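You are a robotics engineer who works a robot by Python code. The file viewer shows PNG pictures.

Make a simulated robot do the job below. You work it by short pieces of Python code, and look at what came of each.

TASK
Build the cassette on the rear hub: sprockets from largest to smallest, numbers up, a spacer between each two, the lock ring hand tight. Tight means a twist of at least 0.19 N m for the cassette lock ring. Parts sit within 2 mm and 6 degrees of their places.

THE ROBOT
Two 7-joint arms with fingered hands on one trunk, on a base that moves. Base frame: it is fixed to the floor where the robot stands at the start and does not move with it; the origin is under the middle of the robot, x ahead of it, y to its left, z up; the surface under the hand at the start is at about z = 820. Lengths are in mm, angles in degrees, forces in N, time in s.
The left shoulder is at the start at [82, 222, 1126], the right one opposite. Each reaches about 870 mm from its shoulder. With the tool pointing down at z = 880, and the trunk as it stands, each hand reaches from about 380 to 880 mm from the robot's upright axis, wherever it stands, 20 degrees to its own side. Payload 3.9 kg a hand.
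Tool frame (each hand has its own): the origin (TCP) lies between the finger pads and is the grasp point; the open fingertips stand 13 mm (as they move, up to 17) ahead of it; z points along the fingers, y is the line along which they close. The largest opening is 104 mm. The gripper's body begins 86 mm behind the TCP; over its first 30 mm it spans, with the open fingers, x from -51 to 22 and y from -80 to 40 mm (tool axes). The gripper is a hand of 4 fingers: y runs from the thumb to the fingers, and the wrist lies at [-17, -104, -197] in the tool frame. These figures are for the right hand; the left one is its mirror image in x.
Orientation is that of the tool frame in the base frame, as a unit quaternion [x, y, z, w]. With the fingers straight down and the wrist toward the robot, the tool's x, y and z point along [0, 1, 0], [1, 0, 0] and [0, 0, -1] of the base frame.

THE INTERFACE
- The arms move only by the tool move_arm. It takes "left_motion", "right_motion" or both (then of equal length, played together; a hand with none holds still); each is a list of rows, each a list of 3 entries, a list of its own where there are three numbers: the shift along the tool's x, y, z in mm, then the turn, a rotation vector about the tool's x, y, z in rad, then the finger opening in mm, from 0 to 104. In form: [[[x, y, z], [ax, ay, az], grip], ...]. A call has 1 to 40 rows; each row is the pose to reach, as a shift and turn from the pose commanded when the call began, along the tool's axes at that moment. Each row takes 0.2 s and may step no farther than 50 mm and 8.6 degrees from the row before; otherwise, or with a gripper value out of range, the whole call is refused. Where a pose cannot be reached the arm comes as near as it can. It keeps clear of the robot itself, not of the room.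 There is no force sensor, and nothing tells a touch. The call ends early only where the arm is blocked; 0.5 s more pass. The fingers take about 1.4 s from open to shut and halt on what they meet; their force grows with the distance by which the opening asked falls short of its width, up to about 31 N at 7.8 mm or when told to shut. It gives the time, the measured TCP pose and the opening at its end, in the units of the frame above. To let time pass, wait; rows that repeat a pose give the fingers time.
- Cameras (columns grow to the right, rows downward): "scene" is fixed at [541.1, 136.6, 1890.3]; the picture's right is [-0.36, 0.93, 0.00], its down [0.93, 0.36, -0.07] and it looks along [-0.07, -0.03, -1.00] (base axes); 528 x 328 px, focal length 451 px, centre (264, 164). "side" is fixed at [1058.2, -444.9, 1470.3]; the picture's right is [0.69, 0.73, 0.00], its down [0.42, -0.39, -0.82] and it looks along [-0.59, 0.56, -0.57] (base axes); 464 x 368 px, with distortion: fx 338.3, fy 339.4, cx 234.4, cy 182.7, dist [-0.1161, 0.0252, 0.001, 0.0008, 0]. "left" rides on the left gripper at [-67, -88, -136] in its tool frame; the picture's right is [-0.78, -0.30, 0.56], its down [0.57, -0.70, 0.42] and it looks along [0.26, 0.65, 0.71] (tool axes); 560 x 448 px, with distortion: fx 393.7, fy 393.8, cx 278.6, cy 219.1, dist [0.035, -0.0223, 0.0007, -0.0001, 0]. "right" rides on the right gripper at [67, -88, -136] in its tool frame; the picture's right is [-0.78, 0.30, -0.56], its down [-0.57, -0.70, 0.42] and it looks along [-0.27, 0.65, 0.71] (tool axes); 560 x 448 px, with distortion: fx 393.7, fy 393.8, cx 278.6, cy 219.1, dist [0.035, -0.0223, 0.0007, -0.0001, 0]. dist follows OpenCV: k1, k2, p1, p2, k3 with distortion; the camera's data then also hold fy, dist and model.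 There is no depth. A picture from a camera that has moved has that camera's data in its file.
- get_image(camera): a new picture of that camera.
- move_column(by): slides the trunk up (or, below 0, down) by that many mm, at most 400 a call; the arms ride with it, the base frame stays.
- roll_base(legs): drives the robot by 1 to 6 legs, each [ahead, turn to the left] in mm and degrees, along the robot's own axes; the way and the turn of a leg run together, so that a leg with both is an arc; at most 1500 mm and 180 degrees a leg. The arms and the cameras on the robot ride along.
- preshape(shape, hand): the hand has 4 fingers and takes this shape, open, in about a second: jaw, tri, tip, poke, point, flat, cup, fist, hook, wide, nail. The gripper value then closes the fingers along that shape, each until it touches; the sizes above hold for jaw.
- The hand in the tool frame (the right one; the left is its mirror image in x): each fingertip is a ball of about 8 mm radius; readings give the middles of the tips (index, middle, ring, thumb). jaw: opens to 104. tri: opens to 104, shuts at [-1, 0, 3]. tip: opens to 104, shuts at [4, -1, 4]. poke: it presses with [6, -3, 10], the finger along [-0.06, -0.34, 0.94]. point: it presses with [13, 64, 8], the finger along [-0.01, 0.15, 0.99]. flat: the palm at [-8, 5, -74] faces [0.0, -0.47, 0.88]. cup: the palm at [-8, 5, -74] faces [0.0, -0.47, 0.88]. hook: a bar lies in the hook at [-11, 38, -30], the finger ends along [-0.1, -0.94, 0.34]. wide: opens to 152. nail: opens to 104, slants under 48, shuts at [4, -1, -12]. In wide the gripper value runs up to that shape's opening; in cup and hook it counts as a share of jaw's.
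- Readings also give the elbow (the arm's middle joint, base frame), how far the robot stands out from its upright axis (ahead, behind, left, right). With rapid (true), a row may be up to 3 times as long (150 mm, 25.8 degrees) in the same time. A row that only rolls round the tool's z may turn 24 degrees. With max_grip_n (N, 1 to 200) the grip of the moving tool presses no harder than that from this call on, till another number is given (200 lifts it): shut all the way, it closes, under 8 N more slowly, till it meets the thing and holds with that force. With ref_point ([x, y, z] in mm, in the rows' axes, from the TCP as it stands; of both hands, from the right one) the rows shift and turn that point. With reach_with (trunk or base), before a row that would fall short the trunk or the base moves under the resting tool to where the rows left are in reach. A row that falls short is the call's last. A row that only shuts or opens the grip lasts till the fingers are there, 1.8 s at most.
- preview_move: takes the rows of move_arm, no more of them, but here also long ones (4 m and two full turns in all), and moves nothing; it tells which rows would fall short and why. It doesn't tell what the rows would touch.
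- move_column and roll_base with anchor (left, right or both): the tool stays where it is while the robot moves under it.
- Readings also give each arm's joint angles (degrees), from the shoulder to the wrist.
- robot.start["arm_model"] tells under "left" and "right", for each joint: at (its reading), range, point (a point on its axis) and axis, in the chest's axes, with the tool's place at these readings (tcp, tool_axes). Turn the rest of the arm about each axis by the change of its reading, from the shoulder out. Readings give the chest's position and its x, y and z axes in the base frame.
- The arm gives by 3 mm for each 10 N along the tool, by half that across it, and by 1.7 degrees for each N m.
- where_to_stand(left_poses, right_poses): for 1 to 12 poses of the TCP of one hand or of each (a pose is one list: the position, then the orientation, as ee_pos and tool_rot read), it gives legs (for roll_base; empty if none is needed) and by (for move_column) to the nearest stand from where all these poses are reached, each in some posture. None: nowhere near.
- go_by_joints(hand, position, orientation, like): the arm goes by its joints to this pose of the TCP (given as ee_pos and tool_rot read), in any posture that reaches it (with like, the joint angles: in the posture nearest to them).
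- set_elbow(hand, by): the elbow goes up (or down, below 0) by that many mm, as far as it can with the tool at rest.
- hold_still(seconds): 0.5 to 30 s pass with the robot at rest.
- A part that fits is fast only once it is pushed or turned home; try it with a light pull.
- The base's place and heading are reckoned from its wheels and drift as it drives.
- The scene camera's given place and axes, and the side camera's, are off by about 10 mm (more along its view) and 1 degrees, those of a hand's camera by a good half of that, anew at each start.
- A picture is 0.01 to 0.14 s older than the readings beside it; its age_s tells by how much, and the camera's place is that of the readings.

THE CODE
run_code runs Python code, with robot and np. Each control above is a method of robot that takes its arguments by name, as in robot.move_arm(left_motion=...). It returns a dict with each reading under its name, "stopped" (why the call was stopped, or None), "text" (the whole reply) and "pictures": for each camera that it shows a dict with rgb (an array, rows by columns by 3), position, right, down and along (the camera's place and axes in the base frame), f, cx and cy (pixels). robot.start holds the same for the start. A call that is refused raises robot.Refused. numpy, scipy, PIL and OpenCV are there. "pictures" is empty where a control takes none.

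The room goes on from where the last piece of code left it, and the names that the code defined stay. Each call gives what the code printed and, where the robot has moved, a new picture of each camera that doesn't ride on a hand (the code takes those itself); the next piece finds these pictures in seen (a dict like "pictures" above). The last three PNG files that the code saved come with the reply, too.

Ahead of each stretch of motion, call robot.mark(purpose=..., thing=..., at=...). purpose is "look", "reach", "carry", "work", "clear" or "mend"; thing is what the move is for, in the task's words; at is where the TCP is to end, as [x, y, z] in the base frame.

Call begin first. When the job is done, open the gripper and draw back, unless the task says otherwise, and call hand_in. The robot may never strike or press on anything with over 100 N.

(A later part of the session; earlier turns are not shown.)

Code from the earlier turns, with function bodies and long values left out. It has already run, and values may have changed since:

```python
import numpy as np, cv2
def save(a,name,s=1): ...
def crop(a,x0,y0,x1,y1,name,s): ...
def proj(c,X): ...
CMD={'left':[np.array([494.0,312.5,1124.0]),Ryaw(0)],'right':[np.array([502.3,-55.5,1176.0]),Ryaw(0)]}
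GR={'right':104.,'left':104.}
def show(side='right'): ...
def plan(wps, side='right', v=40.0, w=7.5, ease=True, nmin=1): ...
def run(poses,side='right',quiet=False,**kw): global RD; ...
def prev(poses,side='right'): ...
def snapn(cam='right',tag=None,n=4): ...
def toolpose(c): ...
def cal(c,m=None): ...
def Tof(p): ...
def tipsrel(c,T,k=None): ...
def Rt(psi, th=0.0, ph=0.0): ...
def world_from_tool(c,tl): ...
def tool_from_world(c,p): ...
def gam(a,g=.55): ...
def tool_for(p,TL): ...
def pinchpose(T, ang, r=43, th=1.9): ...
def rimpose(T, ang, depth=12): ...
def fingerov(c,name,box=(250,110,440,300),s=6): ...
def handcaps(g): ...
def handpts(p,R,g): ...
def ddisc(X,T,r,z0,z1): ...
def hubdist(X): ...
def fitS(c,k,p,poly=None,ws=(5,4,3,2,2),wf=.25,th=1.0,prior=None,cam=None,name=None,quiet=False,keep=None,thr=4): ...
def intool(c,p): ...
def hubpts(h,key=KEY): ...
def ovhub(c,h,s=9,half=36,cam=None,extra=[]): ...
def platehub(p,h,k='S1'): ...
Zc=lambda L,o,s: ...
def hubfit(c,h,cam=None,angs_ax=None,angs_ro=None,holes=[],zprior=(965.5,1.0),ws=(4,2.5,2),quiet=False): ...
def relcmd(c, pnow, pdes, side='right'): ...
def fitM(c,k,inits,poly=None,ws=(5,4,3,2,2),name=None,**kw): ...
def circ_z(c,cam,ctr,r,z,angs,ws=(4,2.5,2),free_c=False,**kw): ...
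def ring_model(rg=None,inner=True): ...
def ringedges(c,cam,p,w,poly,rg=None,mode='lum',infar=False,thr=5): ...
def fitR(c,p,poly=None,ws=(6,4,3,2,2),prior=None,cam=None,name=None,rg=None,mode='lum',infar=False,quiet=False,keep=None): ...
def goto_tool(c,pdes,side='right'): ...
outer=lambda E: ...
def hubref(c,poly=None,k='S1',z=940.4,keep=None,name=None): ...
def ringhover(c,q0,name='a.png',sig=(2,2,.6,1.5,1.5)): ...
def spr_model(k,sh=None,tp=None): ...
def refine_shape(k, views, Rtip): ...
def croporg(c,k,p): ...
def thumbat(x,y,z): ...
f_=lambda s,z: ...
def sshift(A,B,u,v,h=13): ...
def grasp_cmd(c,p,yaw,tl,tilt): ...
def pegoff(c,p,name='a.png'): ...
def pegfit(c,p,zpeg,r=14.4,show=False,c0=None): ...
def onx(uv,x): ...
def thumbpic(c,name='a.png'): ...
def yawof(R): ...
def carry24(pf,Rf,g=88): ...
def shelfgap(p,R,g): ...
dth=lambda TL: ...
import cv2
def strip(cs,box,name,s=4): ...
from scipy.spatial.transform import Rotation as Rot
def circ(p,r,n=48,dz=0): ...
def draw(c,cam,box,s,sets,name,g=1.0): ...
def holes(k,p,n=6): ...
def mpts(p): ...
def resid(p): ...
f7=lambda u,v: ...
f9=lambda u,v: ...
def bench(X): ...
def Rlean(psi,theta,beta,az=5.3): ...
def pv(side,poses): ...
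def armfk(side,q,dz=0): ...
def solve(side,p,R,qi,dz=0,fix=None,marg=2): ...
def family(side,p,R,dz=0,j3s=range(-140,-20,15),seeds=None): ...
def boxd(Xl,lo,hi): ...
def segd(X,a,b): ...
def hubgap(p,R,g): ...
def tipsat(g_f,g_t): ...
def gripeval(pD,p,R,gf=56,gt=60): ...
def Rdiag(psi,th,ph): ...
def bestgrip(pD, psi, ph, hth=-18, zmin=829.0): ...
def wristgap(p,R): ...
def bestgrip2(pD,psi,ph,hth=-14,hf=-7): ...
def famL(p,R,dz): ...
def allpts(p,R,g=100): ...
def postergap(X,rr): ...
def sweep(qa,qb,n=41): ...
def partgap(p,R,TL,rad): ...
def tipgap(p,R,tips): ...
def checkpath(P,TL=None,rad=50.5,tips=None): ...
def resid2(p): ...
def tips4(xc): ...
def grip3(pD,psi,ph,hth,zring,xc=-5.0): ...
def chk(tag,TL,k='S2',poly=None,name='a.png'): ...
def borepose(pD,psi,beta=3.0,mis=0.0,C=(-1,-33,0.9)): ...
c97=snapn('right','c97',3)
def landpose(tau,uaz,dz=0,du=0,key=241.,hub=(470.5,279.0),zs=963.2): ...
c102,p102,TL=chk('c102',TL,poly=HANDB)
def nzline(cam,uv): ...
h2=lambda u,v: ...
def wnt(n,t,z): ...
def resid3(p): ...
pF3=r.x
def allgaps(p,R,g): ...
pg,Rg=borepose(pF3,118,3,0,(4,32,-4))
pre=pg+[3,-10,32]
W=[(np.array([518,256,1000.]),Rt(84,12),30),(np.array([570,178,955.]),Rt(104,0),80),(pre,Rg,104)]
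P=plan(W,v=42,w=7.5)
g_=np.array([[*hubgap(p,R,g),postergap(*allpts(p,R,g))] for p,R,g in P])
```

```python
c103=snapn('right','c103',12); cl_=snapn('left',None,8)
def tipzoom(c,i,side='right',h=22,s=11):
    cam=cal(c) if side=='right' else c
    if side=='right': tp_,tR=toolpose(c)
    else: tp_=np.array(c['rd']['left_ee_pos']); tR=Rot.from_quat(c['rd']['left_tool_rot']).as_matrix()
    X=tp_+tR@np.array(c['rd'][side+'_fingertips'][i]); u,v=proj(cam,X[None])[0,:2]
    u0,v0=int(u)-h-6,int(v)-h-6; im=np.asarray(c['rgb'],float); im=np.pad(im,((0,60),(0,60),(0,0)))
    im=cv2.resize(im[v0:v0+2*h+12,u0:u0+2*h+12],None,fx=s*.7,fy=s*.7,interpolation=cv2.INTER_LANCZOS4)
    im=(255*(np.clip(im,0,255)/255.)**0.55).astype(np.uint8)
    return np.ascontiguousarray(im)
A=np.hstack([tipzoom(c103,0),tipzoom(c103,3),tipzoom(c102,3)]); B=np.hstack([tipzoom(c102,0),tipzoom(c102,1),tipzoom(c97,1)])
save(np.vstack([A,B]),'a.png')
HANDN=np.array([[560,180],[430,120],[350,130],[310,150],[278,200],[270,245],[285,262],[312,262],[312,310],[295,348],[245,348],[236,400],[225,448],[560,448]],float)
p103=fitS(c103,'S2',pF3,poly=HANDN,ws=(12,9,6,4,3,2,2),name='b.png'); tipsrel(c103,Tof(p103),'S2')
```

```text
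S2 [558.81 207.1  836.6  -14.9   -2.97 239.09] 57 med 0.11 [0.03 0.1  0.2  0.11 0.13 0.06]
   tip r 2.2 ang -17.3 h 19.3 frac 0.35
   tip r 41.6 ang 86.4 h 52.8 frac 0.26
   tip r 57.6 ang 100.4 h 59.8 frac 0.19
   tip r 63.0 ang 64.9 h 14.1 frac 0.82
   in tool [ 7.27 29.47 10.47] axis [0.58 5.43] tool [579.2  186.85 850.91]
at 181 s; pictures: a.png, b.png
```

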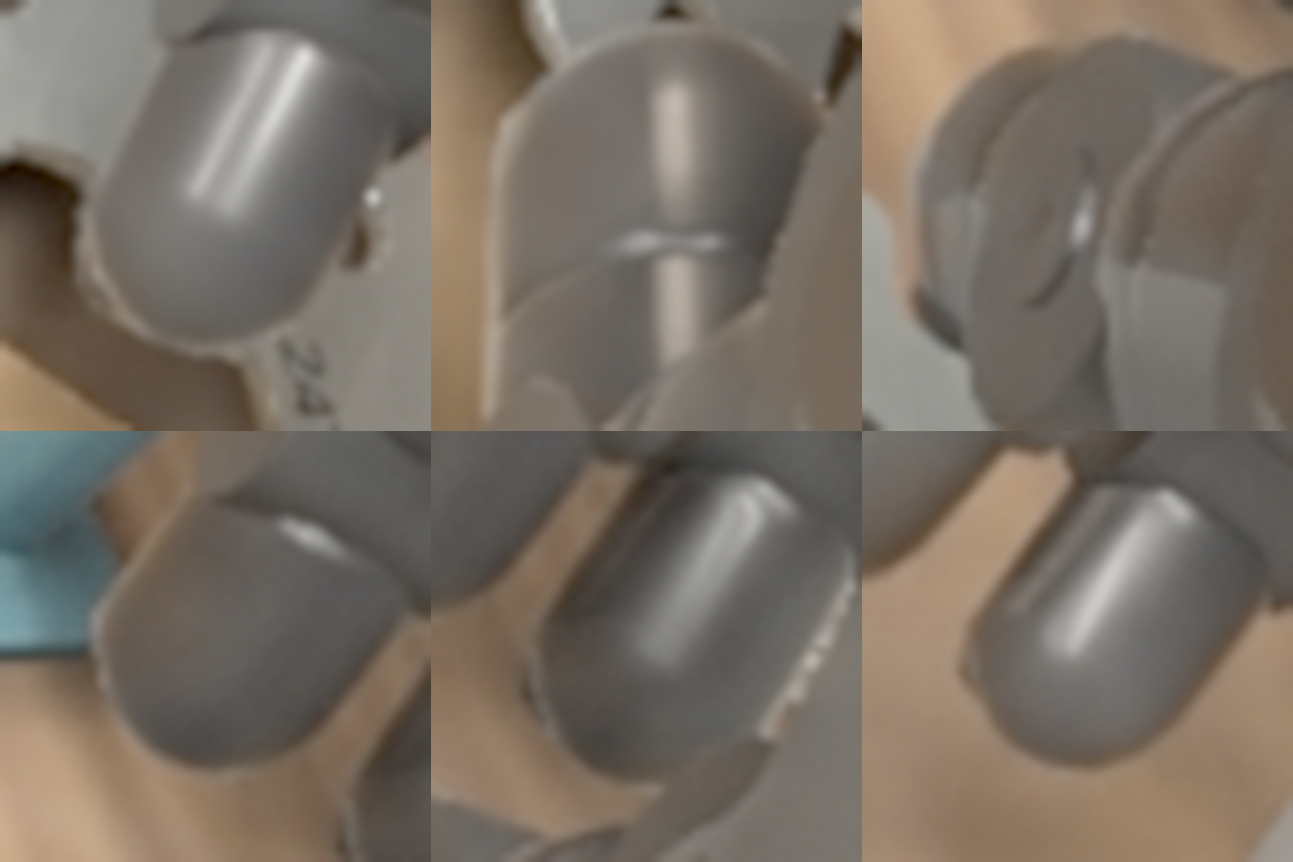

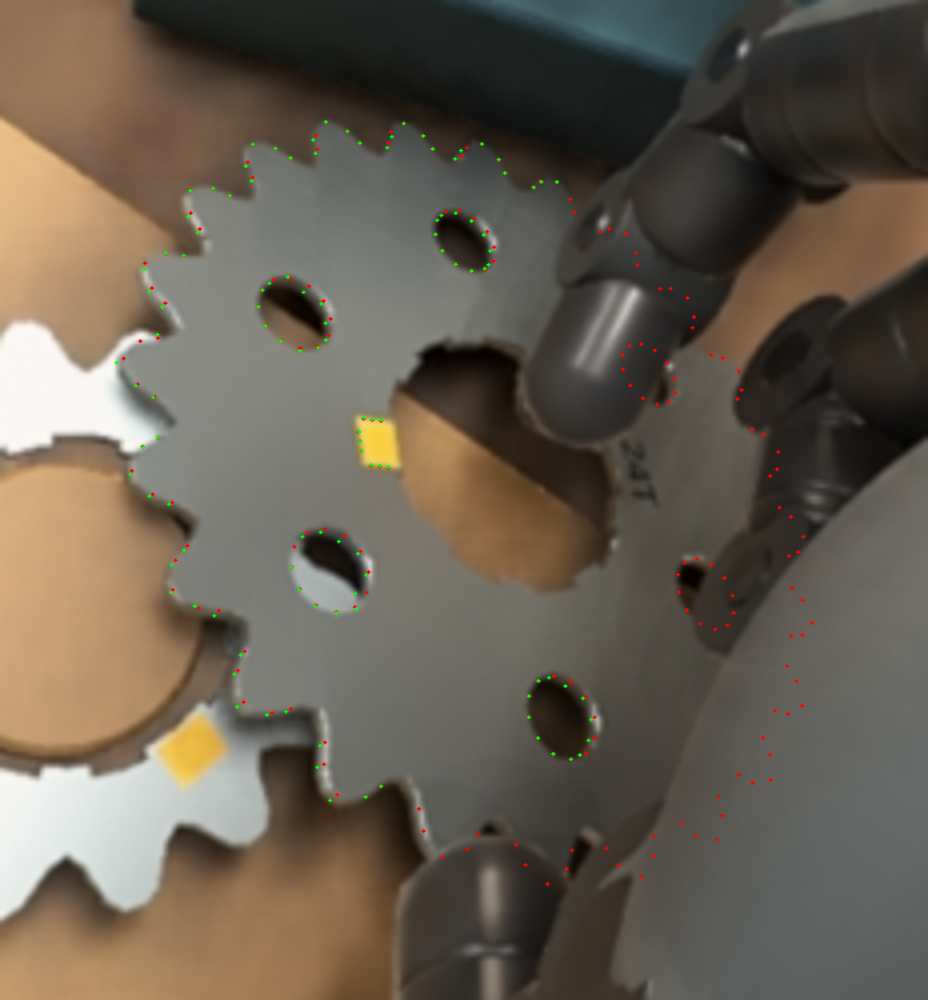

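```python
pg,Rg=borepose(p103,118,0.5,0,(9.7,34.5,-10.6)); print(pg,allgaps(pg,Rg,50),allgaps(pg-Rg[:,2]*30,Rg,50))
T=Tof(p103); t2=np.array([[8.5,27,-10],[2,-27,-10.5]]); W=pg+t2@Rg.T; print(W,(W-T[0])@T[1])
off=0.6*(toolpose(c103)[0]-CMD['right'][0])
pgc=pg-off
P=plan([(pgc-Rg[:,2]*6,Rg,39)],v=8,w=3); print(len(P))
run(P)
c104=snapn('right','c104',3)
p104=fitS(c104,'S2',p103,poly=HANDN,ws=(8,6,4,3,2,2),name='a.png'); tipsrel(c104,Tof(p104),'S2')
```

```text
[584.13222069 179.74834878 833.93130588] (array([ 35.,  24.,  76., 127.]), 31) (array([ 17.,  24.,  79., 133.]), 29)
[[563.43132318 201.1547109  837.73794517]
 [594.62608799 158.54574885 850.77109522]] [[ 2.77189724  7.06567716 -0.66542617]
 [24.59447715 56.88810363 -0.63667813]]
2
t 181.9 stop None pos [583.0, 180.0, 839.0] d [-0.  -0.6 -0.5] yaw 119.3 drot [ 0.04 -0.21  0.19] grip 38.4
   tips [[9.6, 25.6, -11.9], [-11.7, -2.6, -44.9], [-29.4, -6.7, -54.0], [0.6, -27.7, -13.1]] q [95.4, 49.3, -101.6, 89.8, 126.4, -53.2, -48.2] elbow [498.0, -140.9, 1198.8] chest [37.5, 8.2, 1122.0]
S2 [558.44 207.47 834.86 -14.97  -3.05 239.23] 59 med 0.12 [0.03 0.09 0.16 0.11 0.12 0.06]
   tip r 9.5 ang 59.9 h 7.6 frac 0.49
   tip r 43.5 ang 88.7 h 40.4 frac 0.41
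   tip r 57.4 ang 102.1 h 49.5 frac 0.31
   tip r 63.4 ang 67.5 h 8.4 frac 0.00
   in tool [ 9.71 34.98 -4.19] axis [-0.07  0.51] tool [583.68 181.31 838.59]
at 182 s; pictures: scene, side, a.png
```

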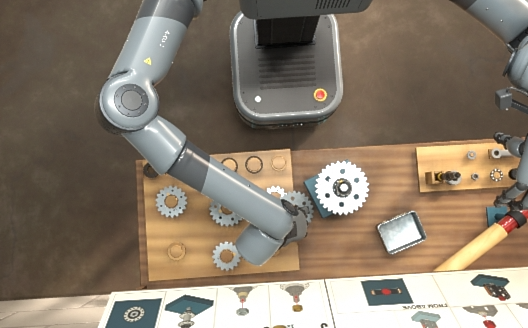

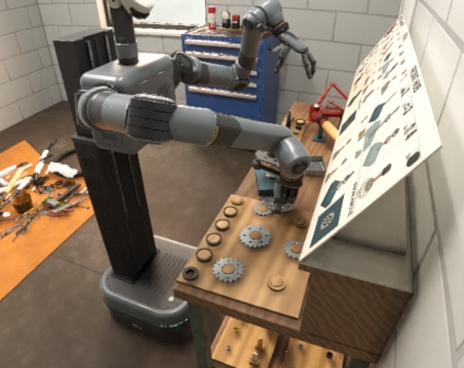

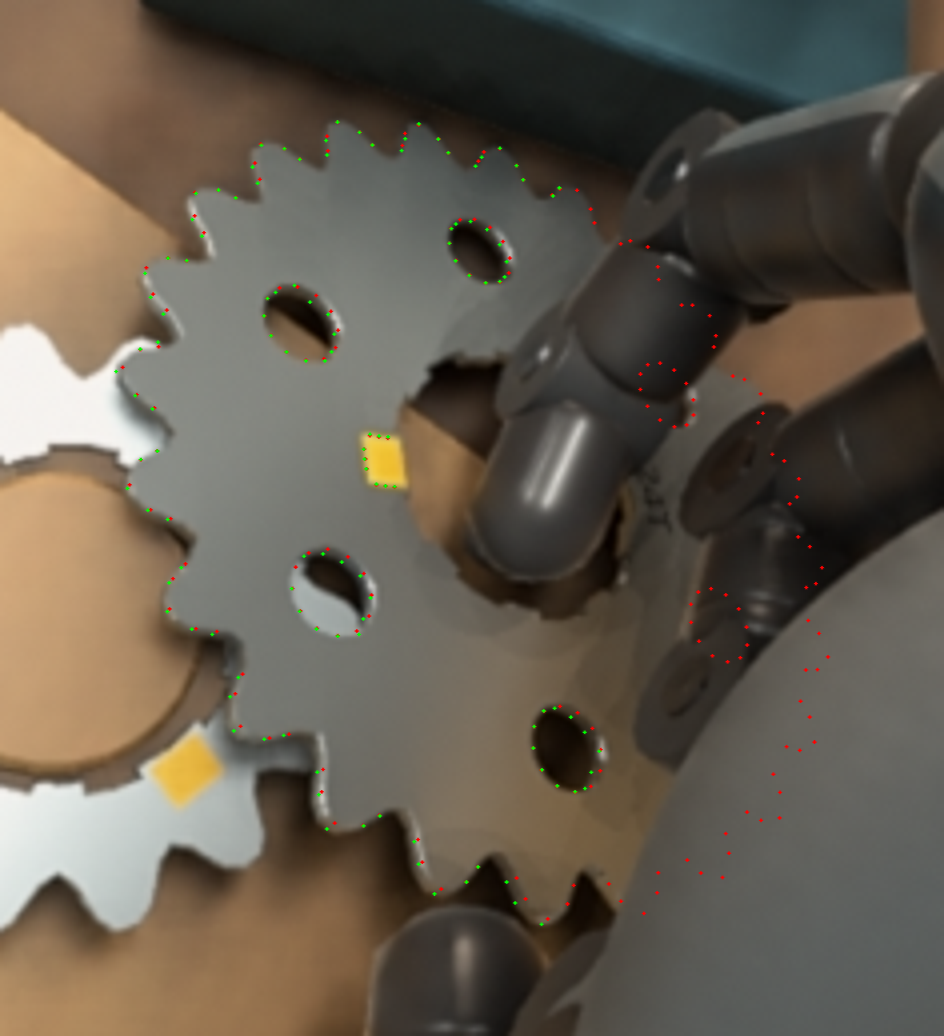

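```python
pos0,R0=CMD['right']
R1=R0@Rot.from_rotvec([np.radians(-1.2),0,0]).as_matrix()
a1=pos0+R0@[0,2.0,4.0]; a2=pos0+R0@[0,1.6,8.2]; a3=pos0+R0@[0,-0.5,8.0]
run([(a1,R1,39),(a2,R1,39),(a2,R1,39)],quiet=True)
c105=snapn('right','c105',2)
p105=fitS(c105,'S2',p104,poly=HANDN,ws=(8,6,4,3,2,2)); tipsrel(c105,Tof(p105),'S2'); show()
```

```text
S2 [557.88 207.86 836.42 -14.84  -3.03 239.2 ] 55 med 0.15 [0.04 0.09 0.17 0.1  0.13 0.07]
   tip r 7.0 ang 61.4 h 0.0 frac 0.59
   tip r 42.3 ang 88.7 h 33.3 frac 0.41
   tip r 56.3 ang 103.6 h 41.3 frac 0.40
   tip r 61.1 ang 68.2 h -0.1 frac 0.04
   in tool [  9.84  32.64 -11.69] axis [-0.08  1.49] tool [582.49 181.97 831.66]
t 182.6 stop None pos [582.4, 180.6, 830.3] d [-0.3  0.7 -0.9] yaw 119.2 drot [-0.18 -0.33  0.22] grip 38.5
   tips [[9.6, 25.6, -11.9], [-10.9, -3.4, -45.9], [-29.4, -6.7, -54.0], [0.6, -27.7, -13.1]] q [94.1, 49.4, -101.2, 89.6, 126.3, -52.3, -49.0] elbow [499.7, -142.5, 1189.8] chest [37.7, 8.4, 1122.0]
at 183 s; pictures: scene, side
```

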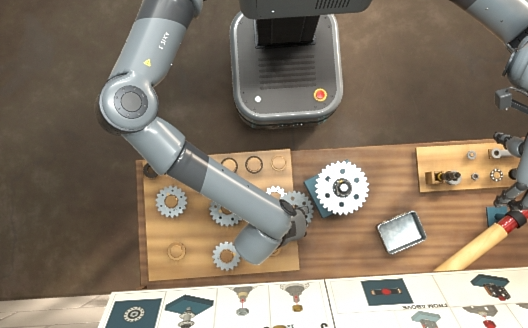

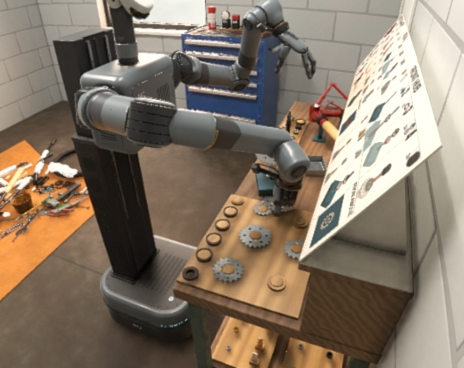

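```python
pos0,R0=CMD['right']
a=pos0+R0@[0,-1.0,1.1]
run([(a,R0,34),(a,R0,8),(a,R0,8)],max_grip_n=20)
c106=snapn('right','c106',2)
p106=fitS(c106,'S2',p105,poly=HANDN,ws=(8,6,4,3,2,2),name='a.png'); tipsrel(c106,Tof(p106),'S2')
```

```text
t 184.1 stop None pos [582.8, 179.4, 831.2] d [-0.4  0.6  0.9] yaw 119.1 drot [ 0.01 -0.18  0.09] grip 22.4
   tips [[9.2, 14.7, -14.1], [-11.9, -3.3, -53.3], [-30.0, -6.4, -60.7], [0.0, -19.2, -14.2]] q [94.0, 49.6, -101.0, 89.6, 126.5, -52.4, -49.2] elbow [501.7, -144.0, 1192.8] chest [35.6, 9.0, 1122.4]
S2 [559.73 203.75 844.37 -14.24  -4.56 233.31] 32 med 0.19 [0.05 0.17 0.31 0.14 0.24 0.13]
   tip r 12.4 ang 73.5 h -4.3 frac 0.40
   tip r 39.6 ang 102.7 h 33.7 frac 0.35
   tip r 54.8 ang 116.0 h 40.4 frac 0.23
   tip r 47.5 ang 78.7 h -5.5 frac 0.75
   in tool [ 11.07  27.13 -17.99] axis [1.68 1.75] tool [582.98 181.59 832.1 ]
at 184 s; pictures: scene, side, a.png
```

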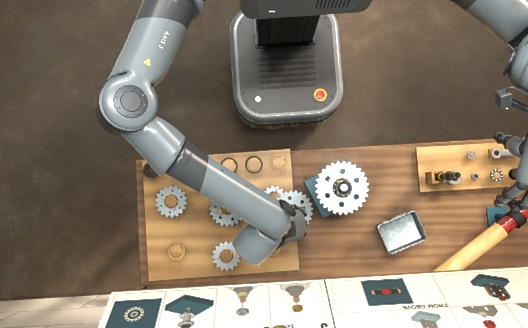

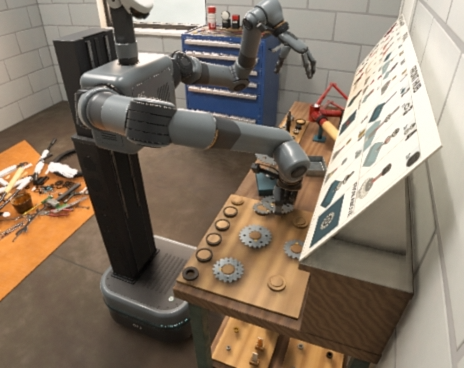

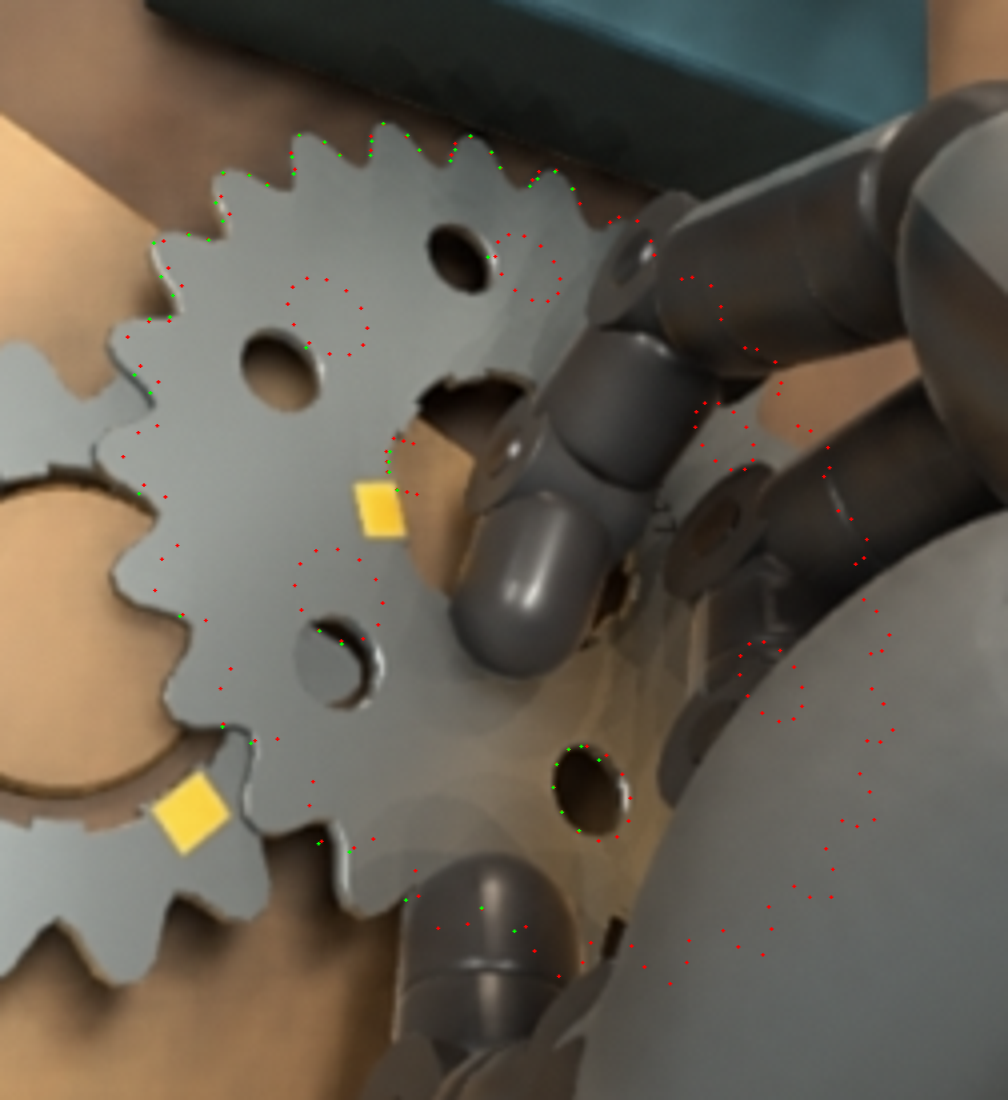

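```python
HANDN=np.array([[560,180],[430,120],[350,130],[310,150],[278,200],[266,250],[262,290],[275,305],[300,300],[312,285],[312,310],[295,340],[280,330],[252,332],[245,348],[236,400],[225,448],[560,448]],float)
inits=[np.array([558+dx,207+dy,z,tx,-3,k]) for dx in (0,3) for dy in (0,-4) for z in (833,836) for tx in (-14,-10) for k in (239,245)]
p106=fitM(c106,'S2',inits,poly=HANDN,ws=(8,6,4,3,2,2),name='a.png'); tipsrel(c106,Tof(p106),'S2')
save(c106['rgb'],'b.png',2)
```

```text
score 80 S2 [558.13 204.97 835.62 -10.46  -0.56 245.88] 54 med 0.13 [0.04 0.1  0.19 0.12 0.13 0.06]
   tip r 16.0 ang 59.7 h 5.2 frac 0.48
   tip r 39.1 ang 88.7 h 45.5 frac 0.41
   tip r 53.5 ang 102.8 h 53.0 frac 0.35
   tip r 51.0 ang 65.2 h 7.4 frac 0.84
   in tool [11.23 30.89 -9.84] axis [-0.01 -3.47] tool [582.98 181.59 832.1 ]
at 184 s; pictures: a.png, b.png
```

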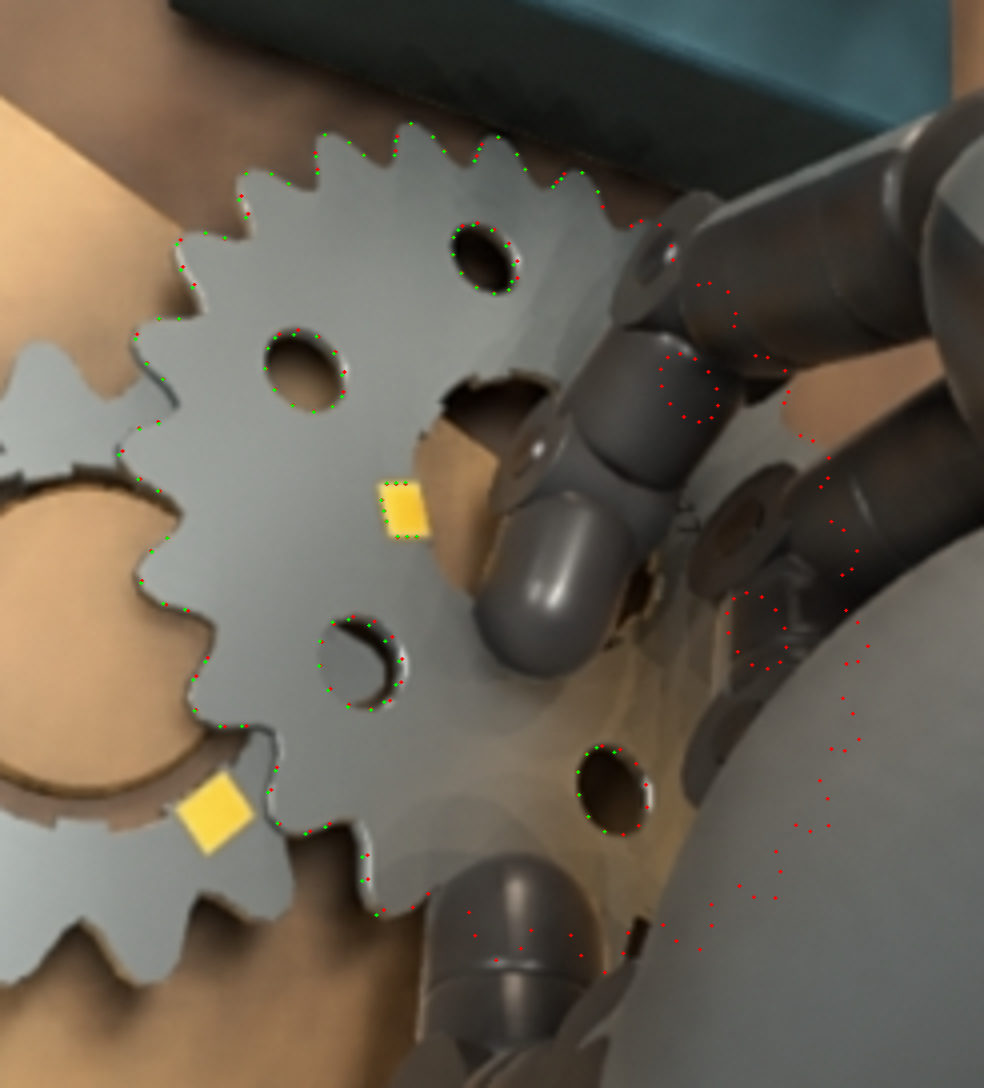

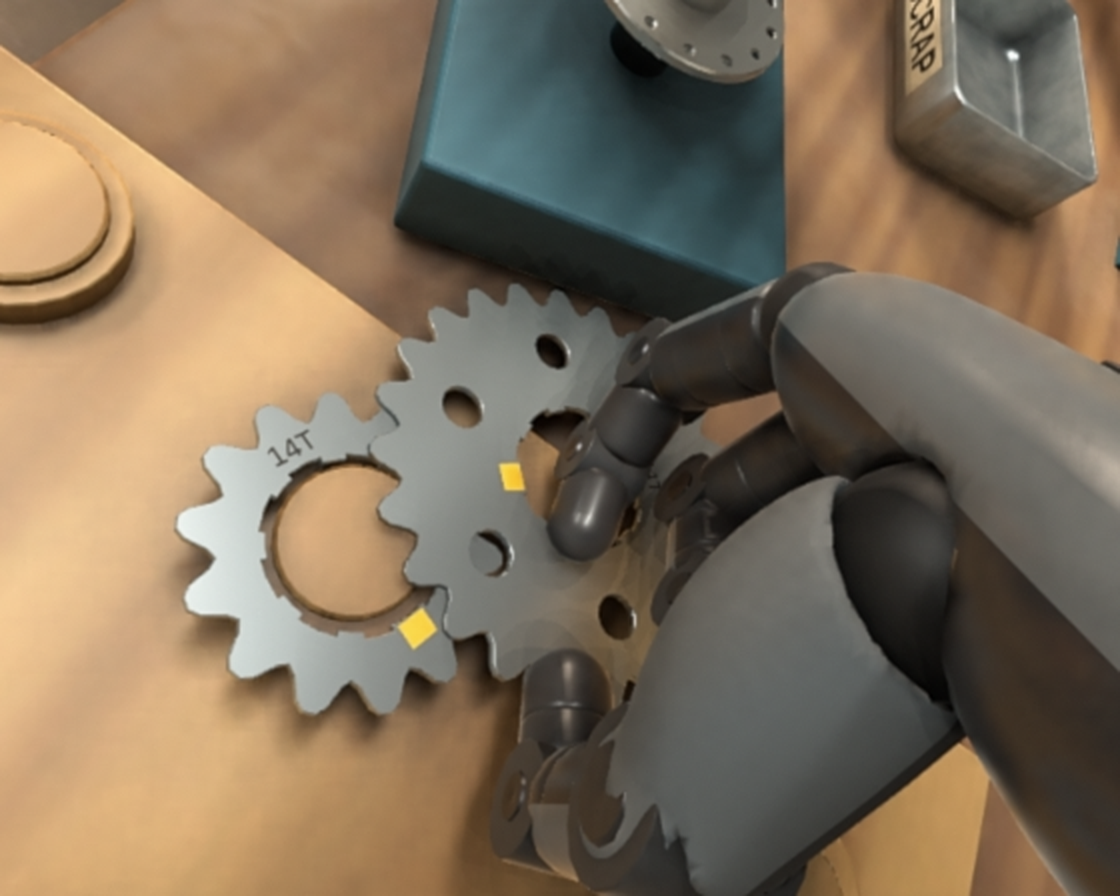

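```python
robot.mark(purpose="carry",thing="24T sprocket",at=[486,252,960])
pos0,R0=CMD['right']; TL=tool_from_world(c106,p106)
run([(pos0+[0,0,3],R0,8),(pos0+[0,0,7.5],R0,8),(pos0+[0,0,12],R0,8)])
c107=snapn('right','c107',2)
q=world_from_tool(c107,TL)
inits=[q+[0,0,dz,tx,ty,0] for dz in (0,-3,-7) for tx in (0,-5,-10) for ty in (0,-5,5)]
p107=fitM(c107,'S2',inits,poly=HANDN,ws=(8,6,4,3,2,2),name='a.png'); tipsrel(c107,Tof(p107),'S2')
```

```text
t 185.3 stop None pos [584.4, 179.6, 841.3] d [ 1.2  0.8 -1. ] yaw 119.1 drot [-0.1  -0.21  0.1 ] grip 2.3
   tips [[7.9, 6.8, -11.3], [-11.1, -1.9, -57.4], [-29.1, -5.6, -64.0], [0.4, -6.7, -15.7]] q [94.9, 50.2, -101.1, 90.0, 127.1, -53.0, -49.2] elbow [496.1, -145.7, 1199.5] chest [36.7, 8.3, 1123.7]
score 23 S2 [ 557.5   199.95  848.96  -14.71  -21.11 -118.26] 31 med 0.43 [0.05 0.26 0.46 0.17 0.23 0.07]
   tip r 23.0 ang 71.3 h -7.1 frac 0.25
   tip r 52.4 ang 101.2 h 30.0 frac 0.25
   tip r 69.3 ang 110.4 h 30.8 frac 0.86
   tip r 38.6 ang 78.5 h -7.4 frac 0.74
   in tool [ 14.02  30.07 -12.78] axis [15.23 10.13] tool [584.54 177.86 842.25]
at 185 s; pictures: scene, side, a.png
```

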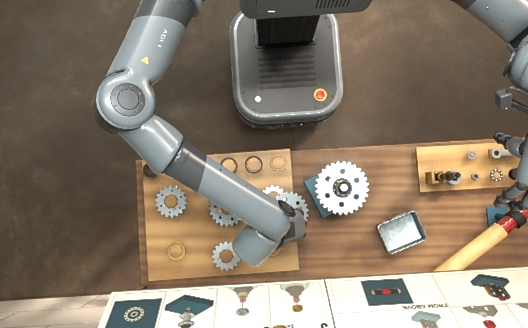

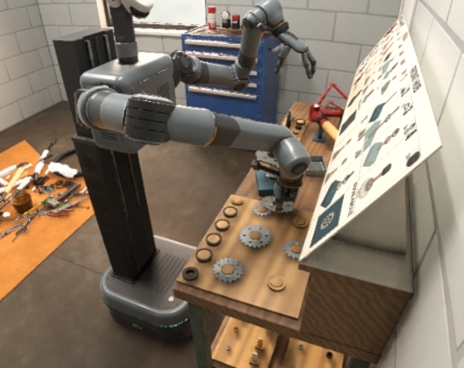

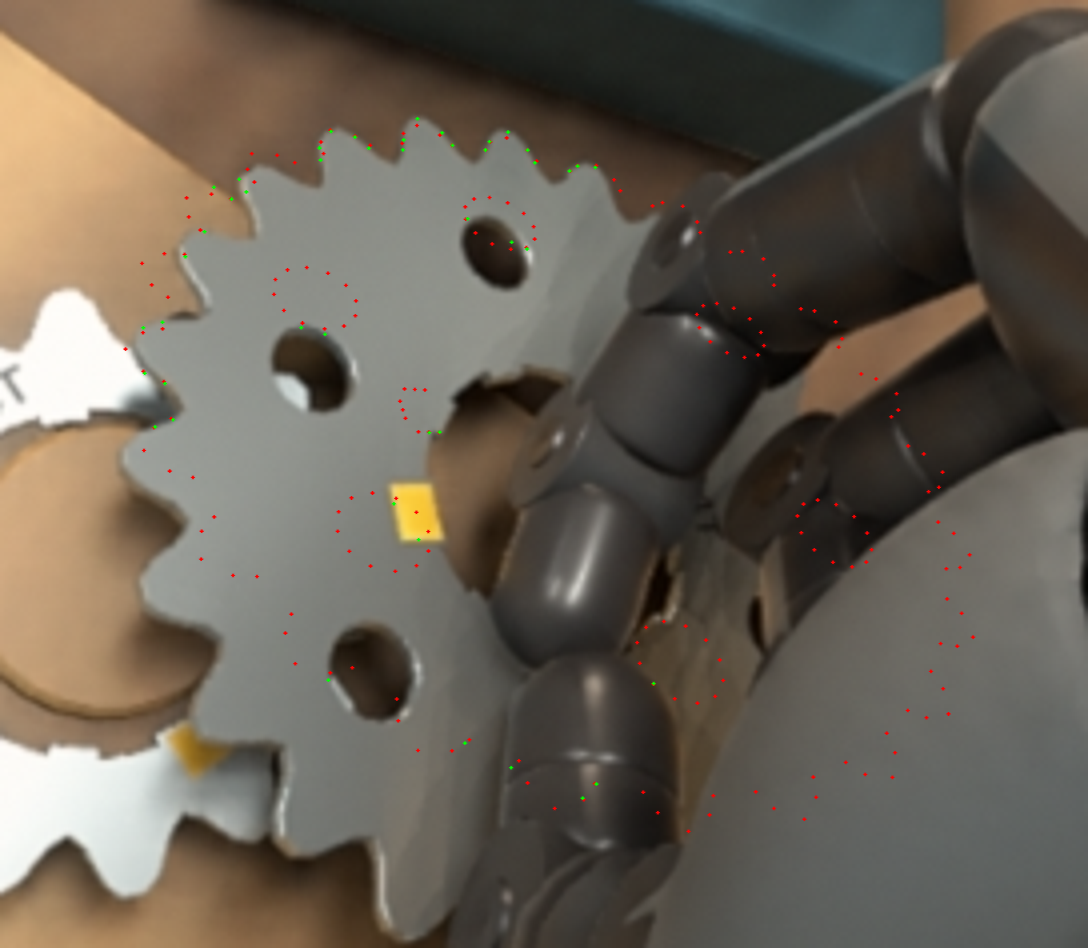

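```python
HANDN2=np.array([[560,180],[430,120],[350,130],[315,160],[285,215],[268,260],[262,300],[258,330],[245,370],[232,400],[225,448],[560,448]],float)
inits=[np.array([560+dx,197+dy,z,tx,ty,k]) for dx in (0,4) for dy in (0,-4,3) for z in (836,839) for tx,ty in ((-15,-3),(-17,1)) for k in (243,249)]
p107=fitM(c107,'S2',inits,poly=HANDN2,ws=(8,6,4,3,2,2),name='a.png'); tipsrel(c107,Tof(p107),'S2')
nz=Tof(p107)[1][:,2]; print('tilt',np.degrees(np.arccos(nz[2])),'az',np.degrees(np.arctan2(nz[1],nz[0])),'low',circ(p107,48.6,360,-1.85)[:,2].min(),bench(p107[:3]))
save(c107['rgb'],'b.png',2)
```

```text
score 76 S2 [565.   193.74 845.66 -12.57  -2.53 245.67] 50 med 0.09 [0.04 0.13 0.31 0.12 0.2  0.06]
   tip r 15.3 ang 61.1 h 3.7 frac 0.57
   tip r 31.8 ang 95.8 h 49.7 frac 0.89
   tip r 48.0 ang 108.7 h 56.1 frac 0.75
   tip r 30.2 ang 71.6 h 8.2 frac 0.27
   in tool [10.07 21.98 -7.82] axis [ 0.6  -0.76] tool [584.54 177.86 842.25]
tilt 12.818565352613277 az 101.36129412950005 low 833.077715681981 [[593.5 -64.2 845.7]]
at 185 s; pictures: a.png, b.png
```

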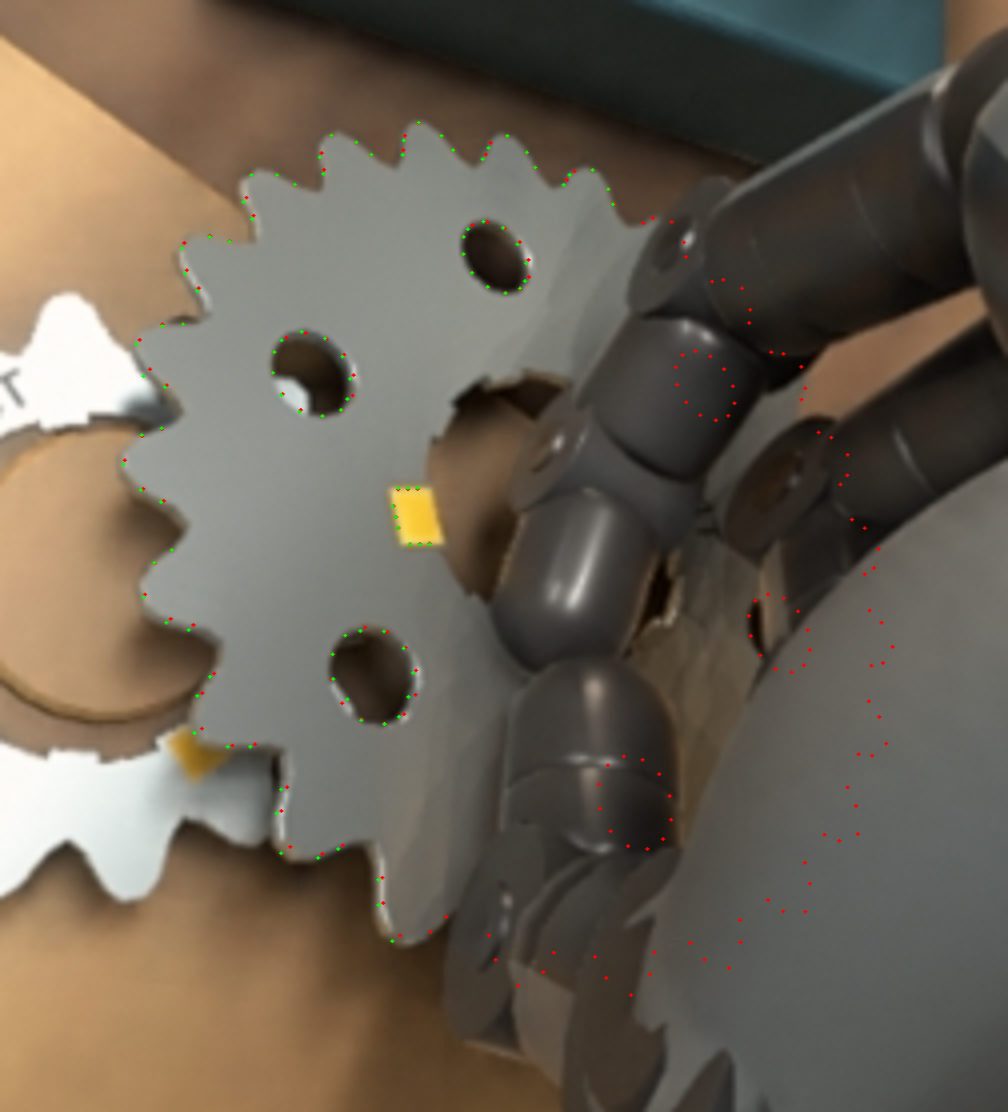

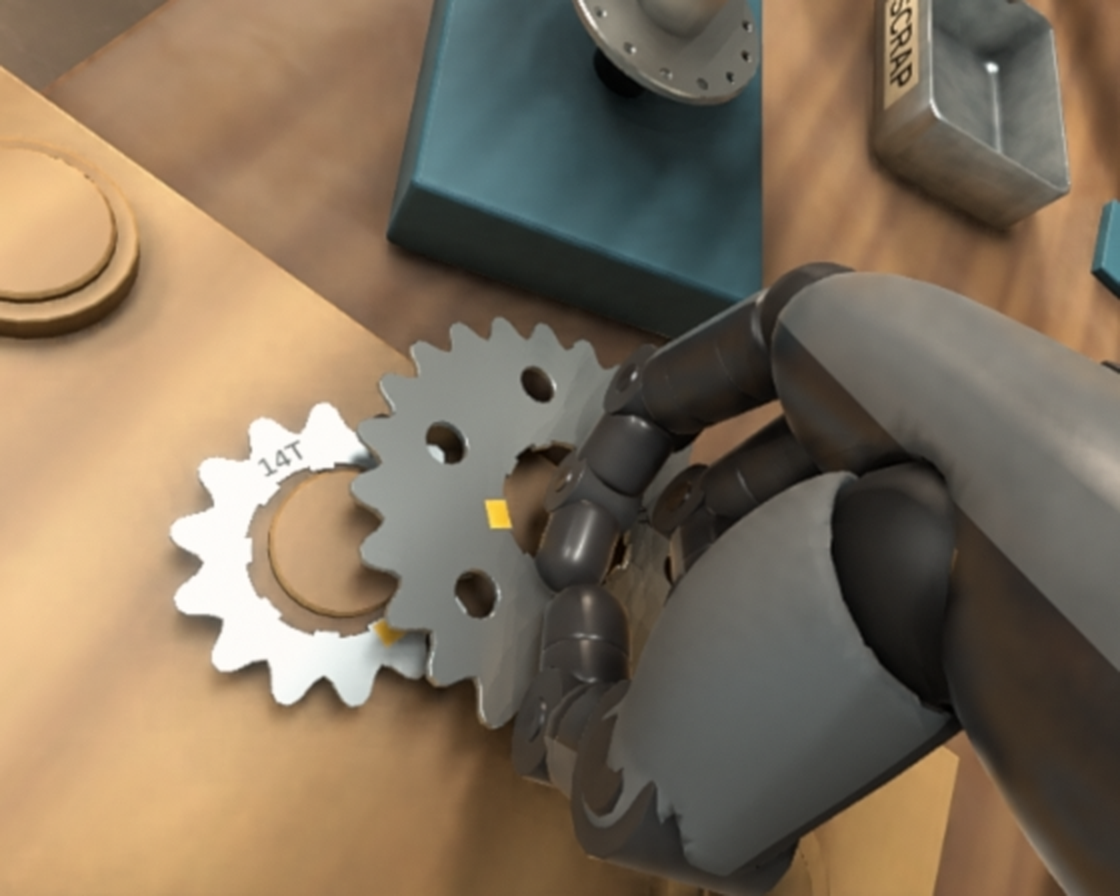

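```python
TL=tool_from_world(c107,p107); TL0=TL
def drift(A,B):
    return np.linalg.norm(A[0]-B[0]), np.degrees(np.linalg.norm(Rot.from_matrix(A[1]@B[1].T).as_rotvec()))
def seg(D,TL,g,v,tag,k='S2',poly=None,w=3):
    P=plan([(*tool_for(np.array(d,float),TL),g) for d in D],v=v,w=w)
    gg=np.array([[*hubgap(p,R,40),postergap(*allpts(p,R,40)),partgap(p,R,TL,50.5)] for p,R,g_ in P]).min(0)
    print('rows',len(P),'gaps',gg.round())
    run(P)
    c=snapn('right',tag,2)
    p=fitS(c,k,world_from_tool(c,TL),poly=poly,ws=(8,5,3,2,2),name='a.png'); T2=tool_from_world(c,p); intool(c,p)
    d=drift(TL,T2); print('drift',np.round(d,2))
    return c,p,T2,d
c108,p108,TL,d=seg([[570,180,875,-12.5,-2.8,245]],TL,8,9,'c108',poly=HANDN2)
```

```text
rows 4 gaps [ 29.  30.  83. 137.  32.  54.]
t 186.6 stop None pos [590.1, 163.4, 871.6] d [ 0.7 -0.5 -0.1] yaw 118.5 drot [-0.08  0.37  0.22] grip 7.5
   tips [[7.3, 10.5, -12.1], [-10.4, -3.5, -48.5], [-29.8, -7.1, -54.8], [1.7, -10.6, -14.1]] q [96.7, 54.3, -99.6, 92.2, 127.7, -56.0, -48.8] elbow [496.1, -166.6, 1214.2] chest [36.8, 8.3, 1123.5]
S2 [ 569.61  184.19  874.07  -10.69   -1.19 -116.73] 50 med 0.06 [0.04 0.12 0.26 0.11 0.18 0.06]
   in tool [ 9.87 25.65 -7.15] axis [ 0.39 -3.01] az 125.30
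drift [3.74 2.96]
at 187 s; pictures: scene, side, a.png
```

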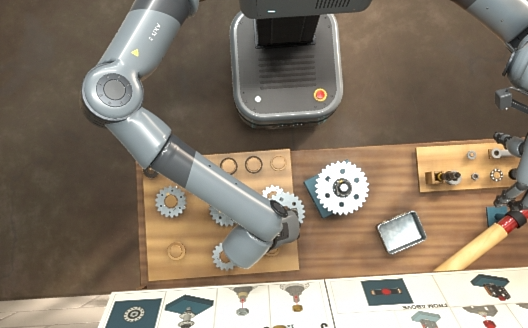

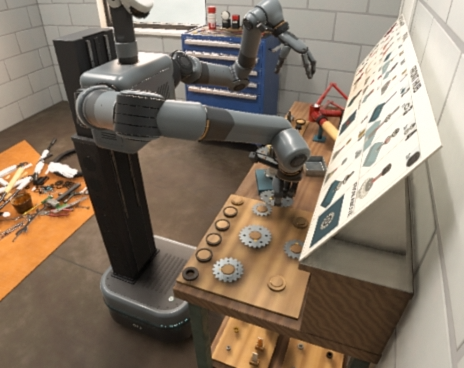

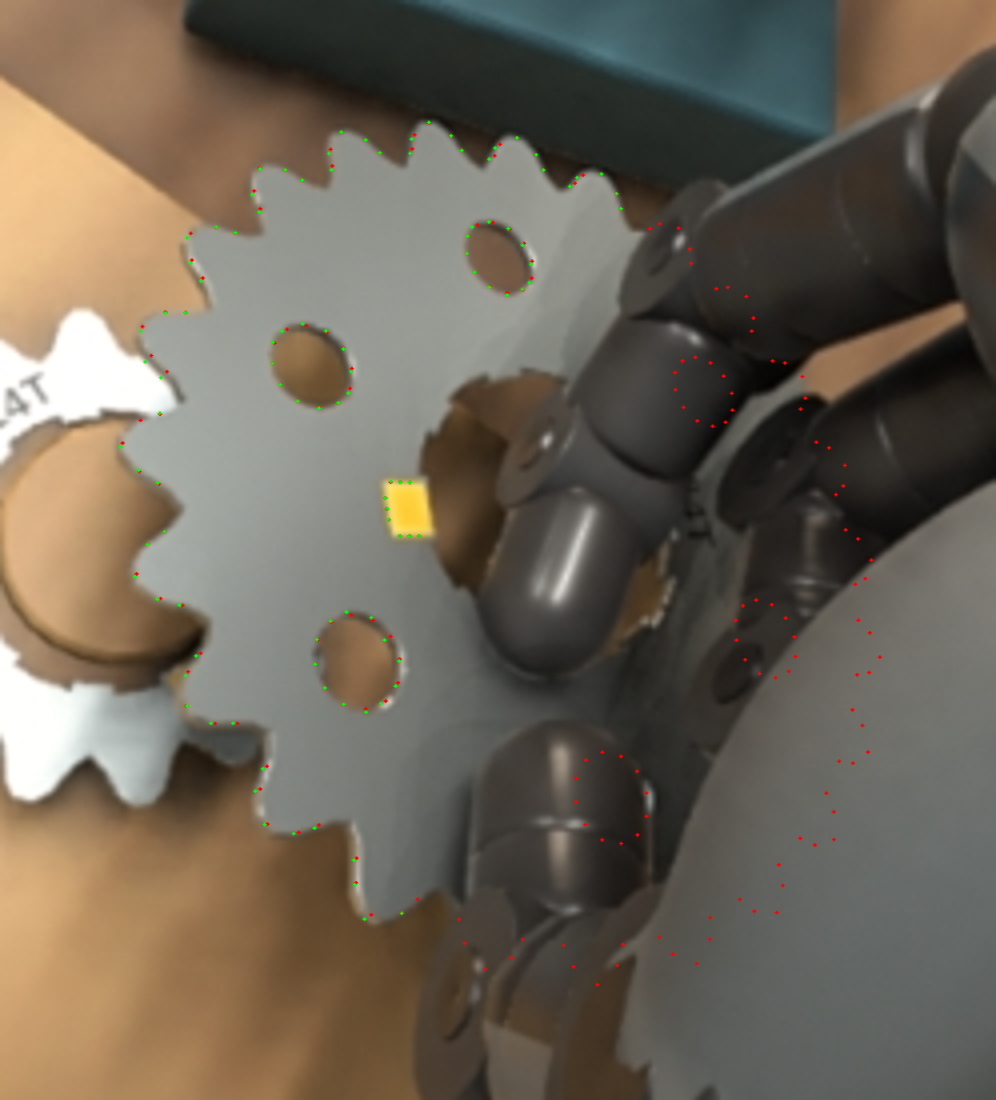

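```python
tipsrel(c108,Tof(p108),'S2')
c109,p109,TL,d=seg([[572,174,925,-11,-2,244]],TL,8,10.5,'c109',poly=HANDN2)
if d[0]<1.0 and d[1]<2.0:
    c110,p110,TL,d=seg([[570,172,962,-11,-2,243],[560,180,988,-11,-2.5,242]],TL,8,12,'c110',poly=HANDN2)
    tipsrel(c110,Tof(p110),'S2')
```

```text
tip r 15.1 ang 64.6 h 5.7 frac 0.81
   tip r 33.9 ang 92.0 h 42.7 frac 0.63
   tip r 50.1 ang 107.6 h 49.0 frac 0.67
   tip r 36.8 ang 67.6 h 8.8 frac 0.00
   in tool [ 9.87 25.65 -7.15] axis [ 0.39 -3.01] tool [590.55 165.09 872.15]
rows 6 gaps [ 38.  48. 104. 162.  35.  44.]
t 188.2 stop None pos [593.1, 157.4, 923.8] d [-0.1  2.2  0.4] yaw 119.2 drot [-0.11  0.13 -0.02] grip 7.5
   tips [[7.3, 10.5, -12.1], [-11.0, -4.3, -47.1], [-29.8, -7.1, -54.8], [1.7, -10.6, -14.1]] q [101.7, 57.8, -98.4, 93.5, 130.4, -61.5, -48.8] elbow [484.9, -175.2, 1234.6] chest [38.8, 7.6, 1120.9]
S2 [ 573.06  174.59  923.85  -11.09   -1.73 -115.96] 51 med 0.10 [0.04 0.11 0.25 0.11 0.19 0.06]
   in tool [ 9.88 25.75 -7.13] axis [ 0.2  -3.06] az 125.38
drift [0.1  0.22]
rows 6 gaps [ 73.  86. 139. 202.  36.  39.]
t 189.8 stop None pos [581.1, 161.2, 986.4] d [ 0.5  0.8 -0.4] yaw 117.3 drot [0.2  0.39 0.25] grip 7.5
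   tips [[7.3, 10.5, -12.1], [-11.0, -4.3, -47.1], [-29.8, -7.1, -54.8], [1.7, -10.6, -14.1]] q [108.6, 60.3, -97.7, 95.7, 133.1, -64.7, -44.3] elbow [474.3, -181.2, 1263.3] chest [38.8, 7.3, 1121.9]
S2 [ 561.14  182.    986.99  -10.74   -2.12 -117.67] 51 med 0.12 [0.04 0.11 0.24 0.11 0.18 0.06]
   in tool [ 9.93 25.72 -7.14] axis [ 0.25 -3.11] az 125.41
drift [0.06 0.08]
   tip r 15.2 ang 64.6 h 5.8 frac 0.81
   tip r 34.9 ang 91.8 h 41.4 frac 0.62
   tip r 50.1 ang 107.5 h 49.2 frac 0.66
   tip r 36.8 ang 67.5 h 8.9 frac 0.00
   in tool [ 9.93 25.72 -7.14] axis [ 0.25 -3.11] tool [581.89 162.55 985.58]
at 190 s; pictures: scene, side, a.png
```

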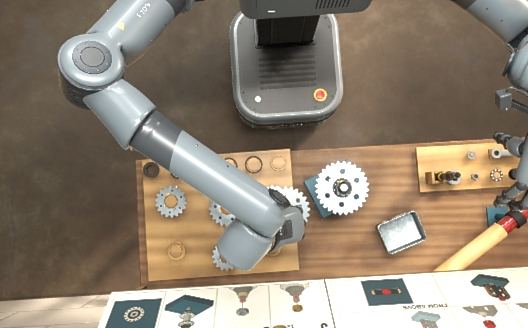

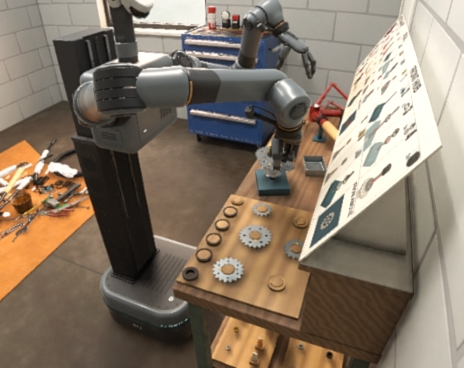

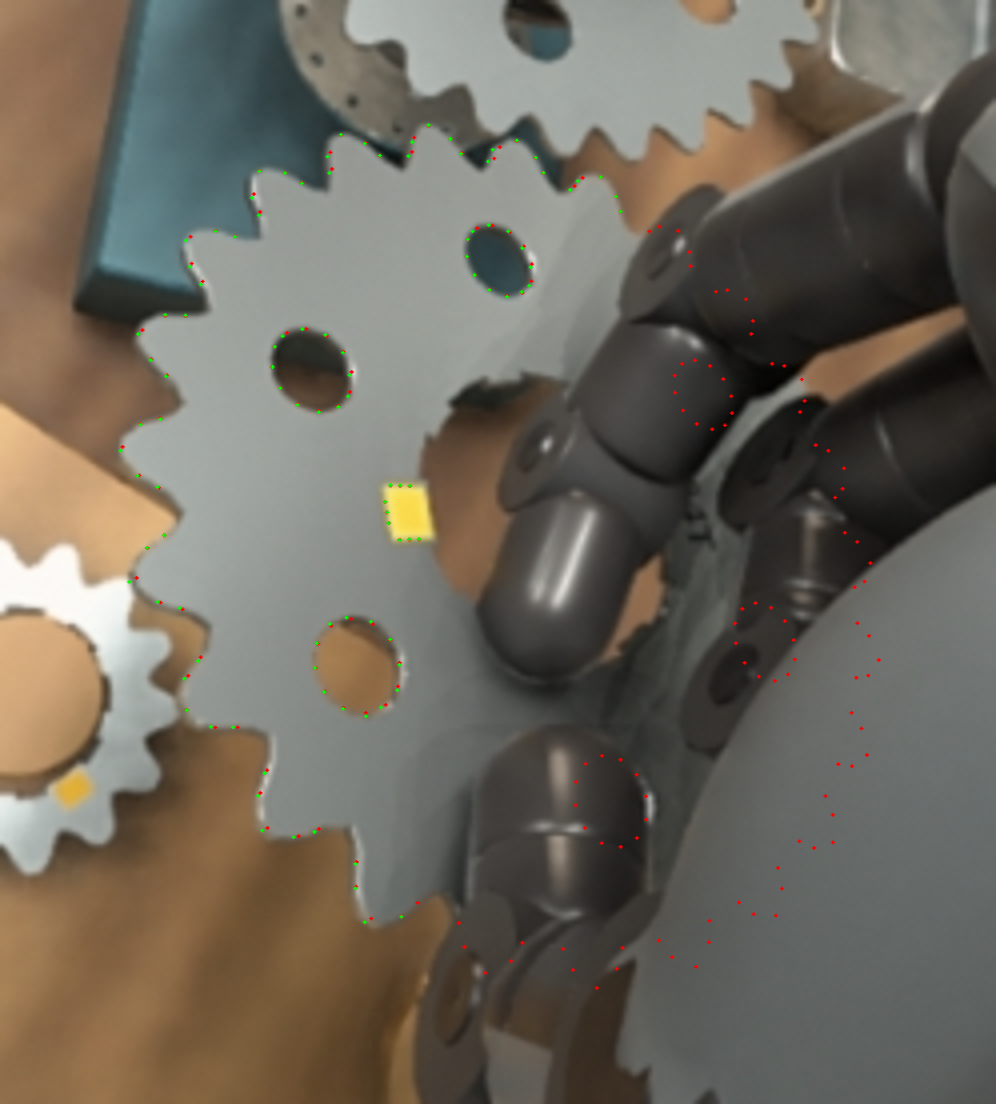

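```python
def tiltpose(x,y,z,tau,az,key): return np.array([x,y,z,-tau*np.sin(np.radians(az)),tau*np.cos(np.radians(az)),key])
c111,p111,TL,d=seg([[535,208,990,-10,-2.5,238],[505,243,989,-9,-3,234],tiltpose(478,272,983,9,114,230),tiltpose(470.3,279.2,973.5,9,114,229.1)],TL,8,16,'c111',poly=HANDN2)
save(c111['rgb'],'b.png',2)
```

```text
rows 10 gaps [ -4.  84.  95. 161.  54.   4.]
t 192.1 stop None pos [485.3, 255.6, 971.4] d [-1.  -0.1 -0.7] yaw 103.6 drot [-0.23  0.02  0.15] grip 7.5
   tips [[7.3, 10.5, -12.1], [-11.0, -4.3, -47.1], [-29.8, -7.1, -54.8], [1.7, -10.6, -14.1]] q [117.9, 50.2, -103.9, 108.7, 121.3, -43.7, -9.6] elbow [457.9, -128.1, 1303.1] chest [37.1, 8.4, 1123.2]
S2 [ 470.06  278.98  972.15   -8.71   -3.92 -130.47] 51 med 0.12 [0.04 0.13 0.26 0.11 0.19 0.07]
   in tool [10.09 25.39 -7.67] axis [ 0.5  -2.71] az 125.71
drift [0.64 0.56]
at 192 s; pictures: scene, side, a.png, b.png
```

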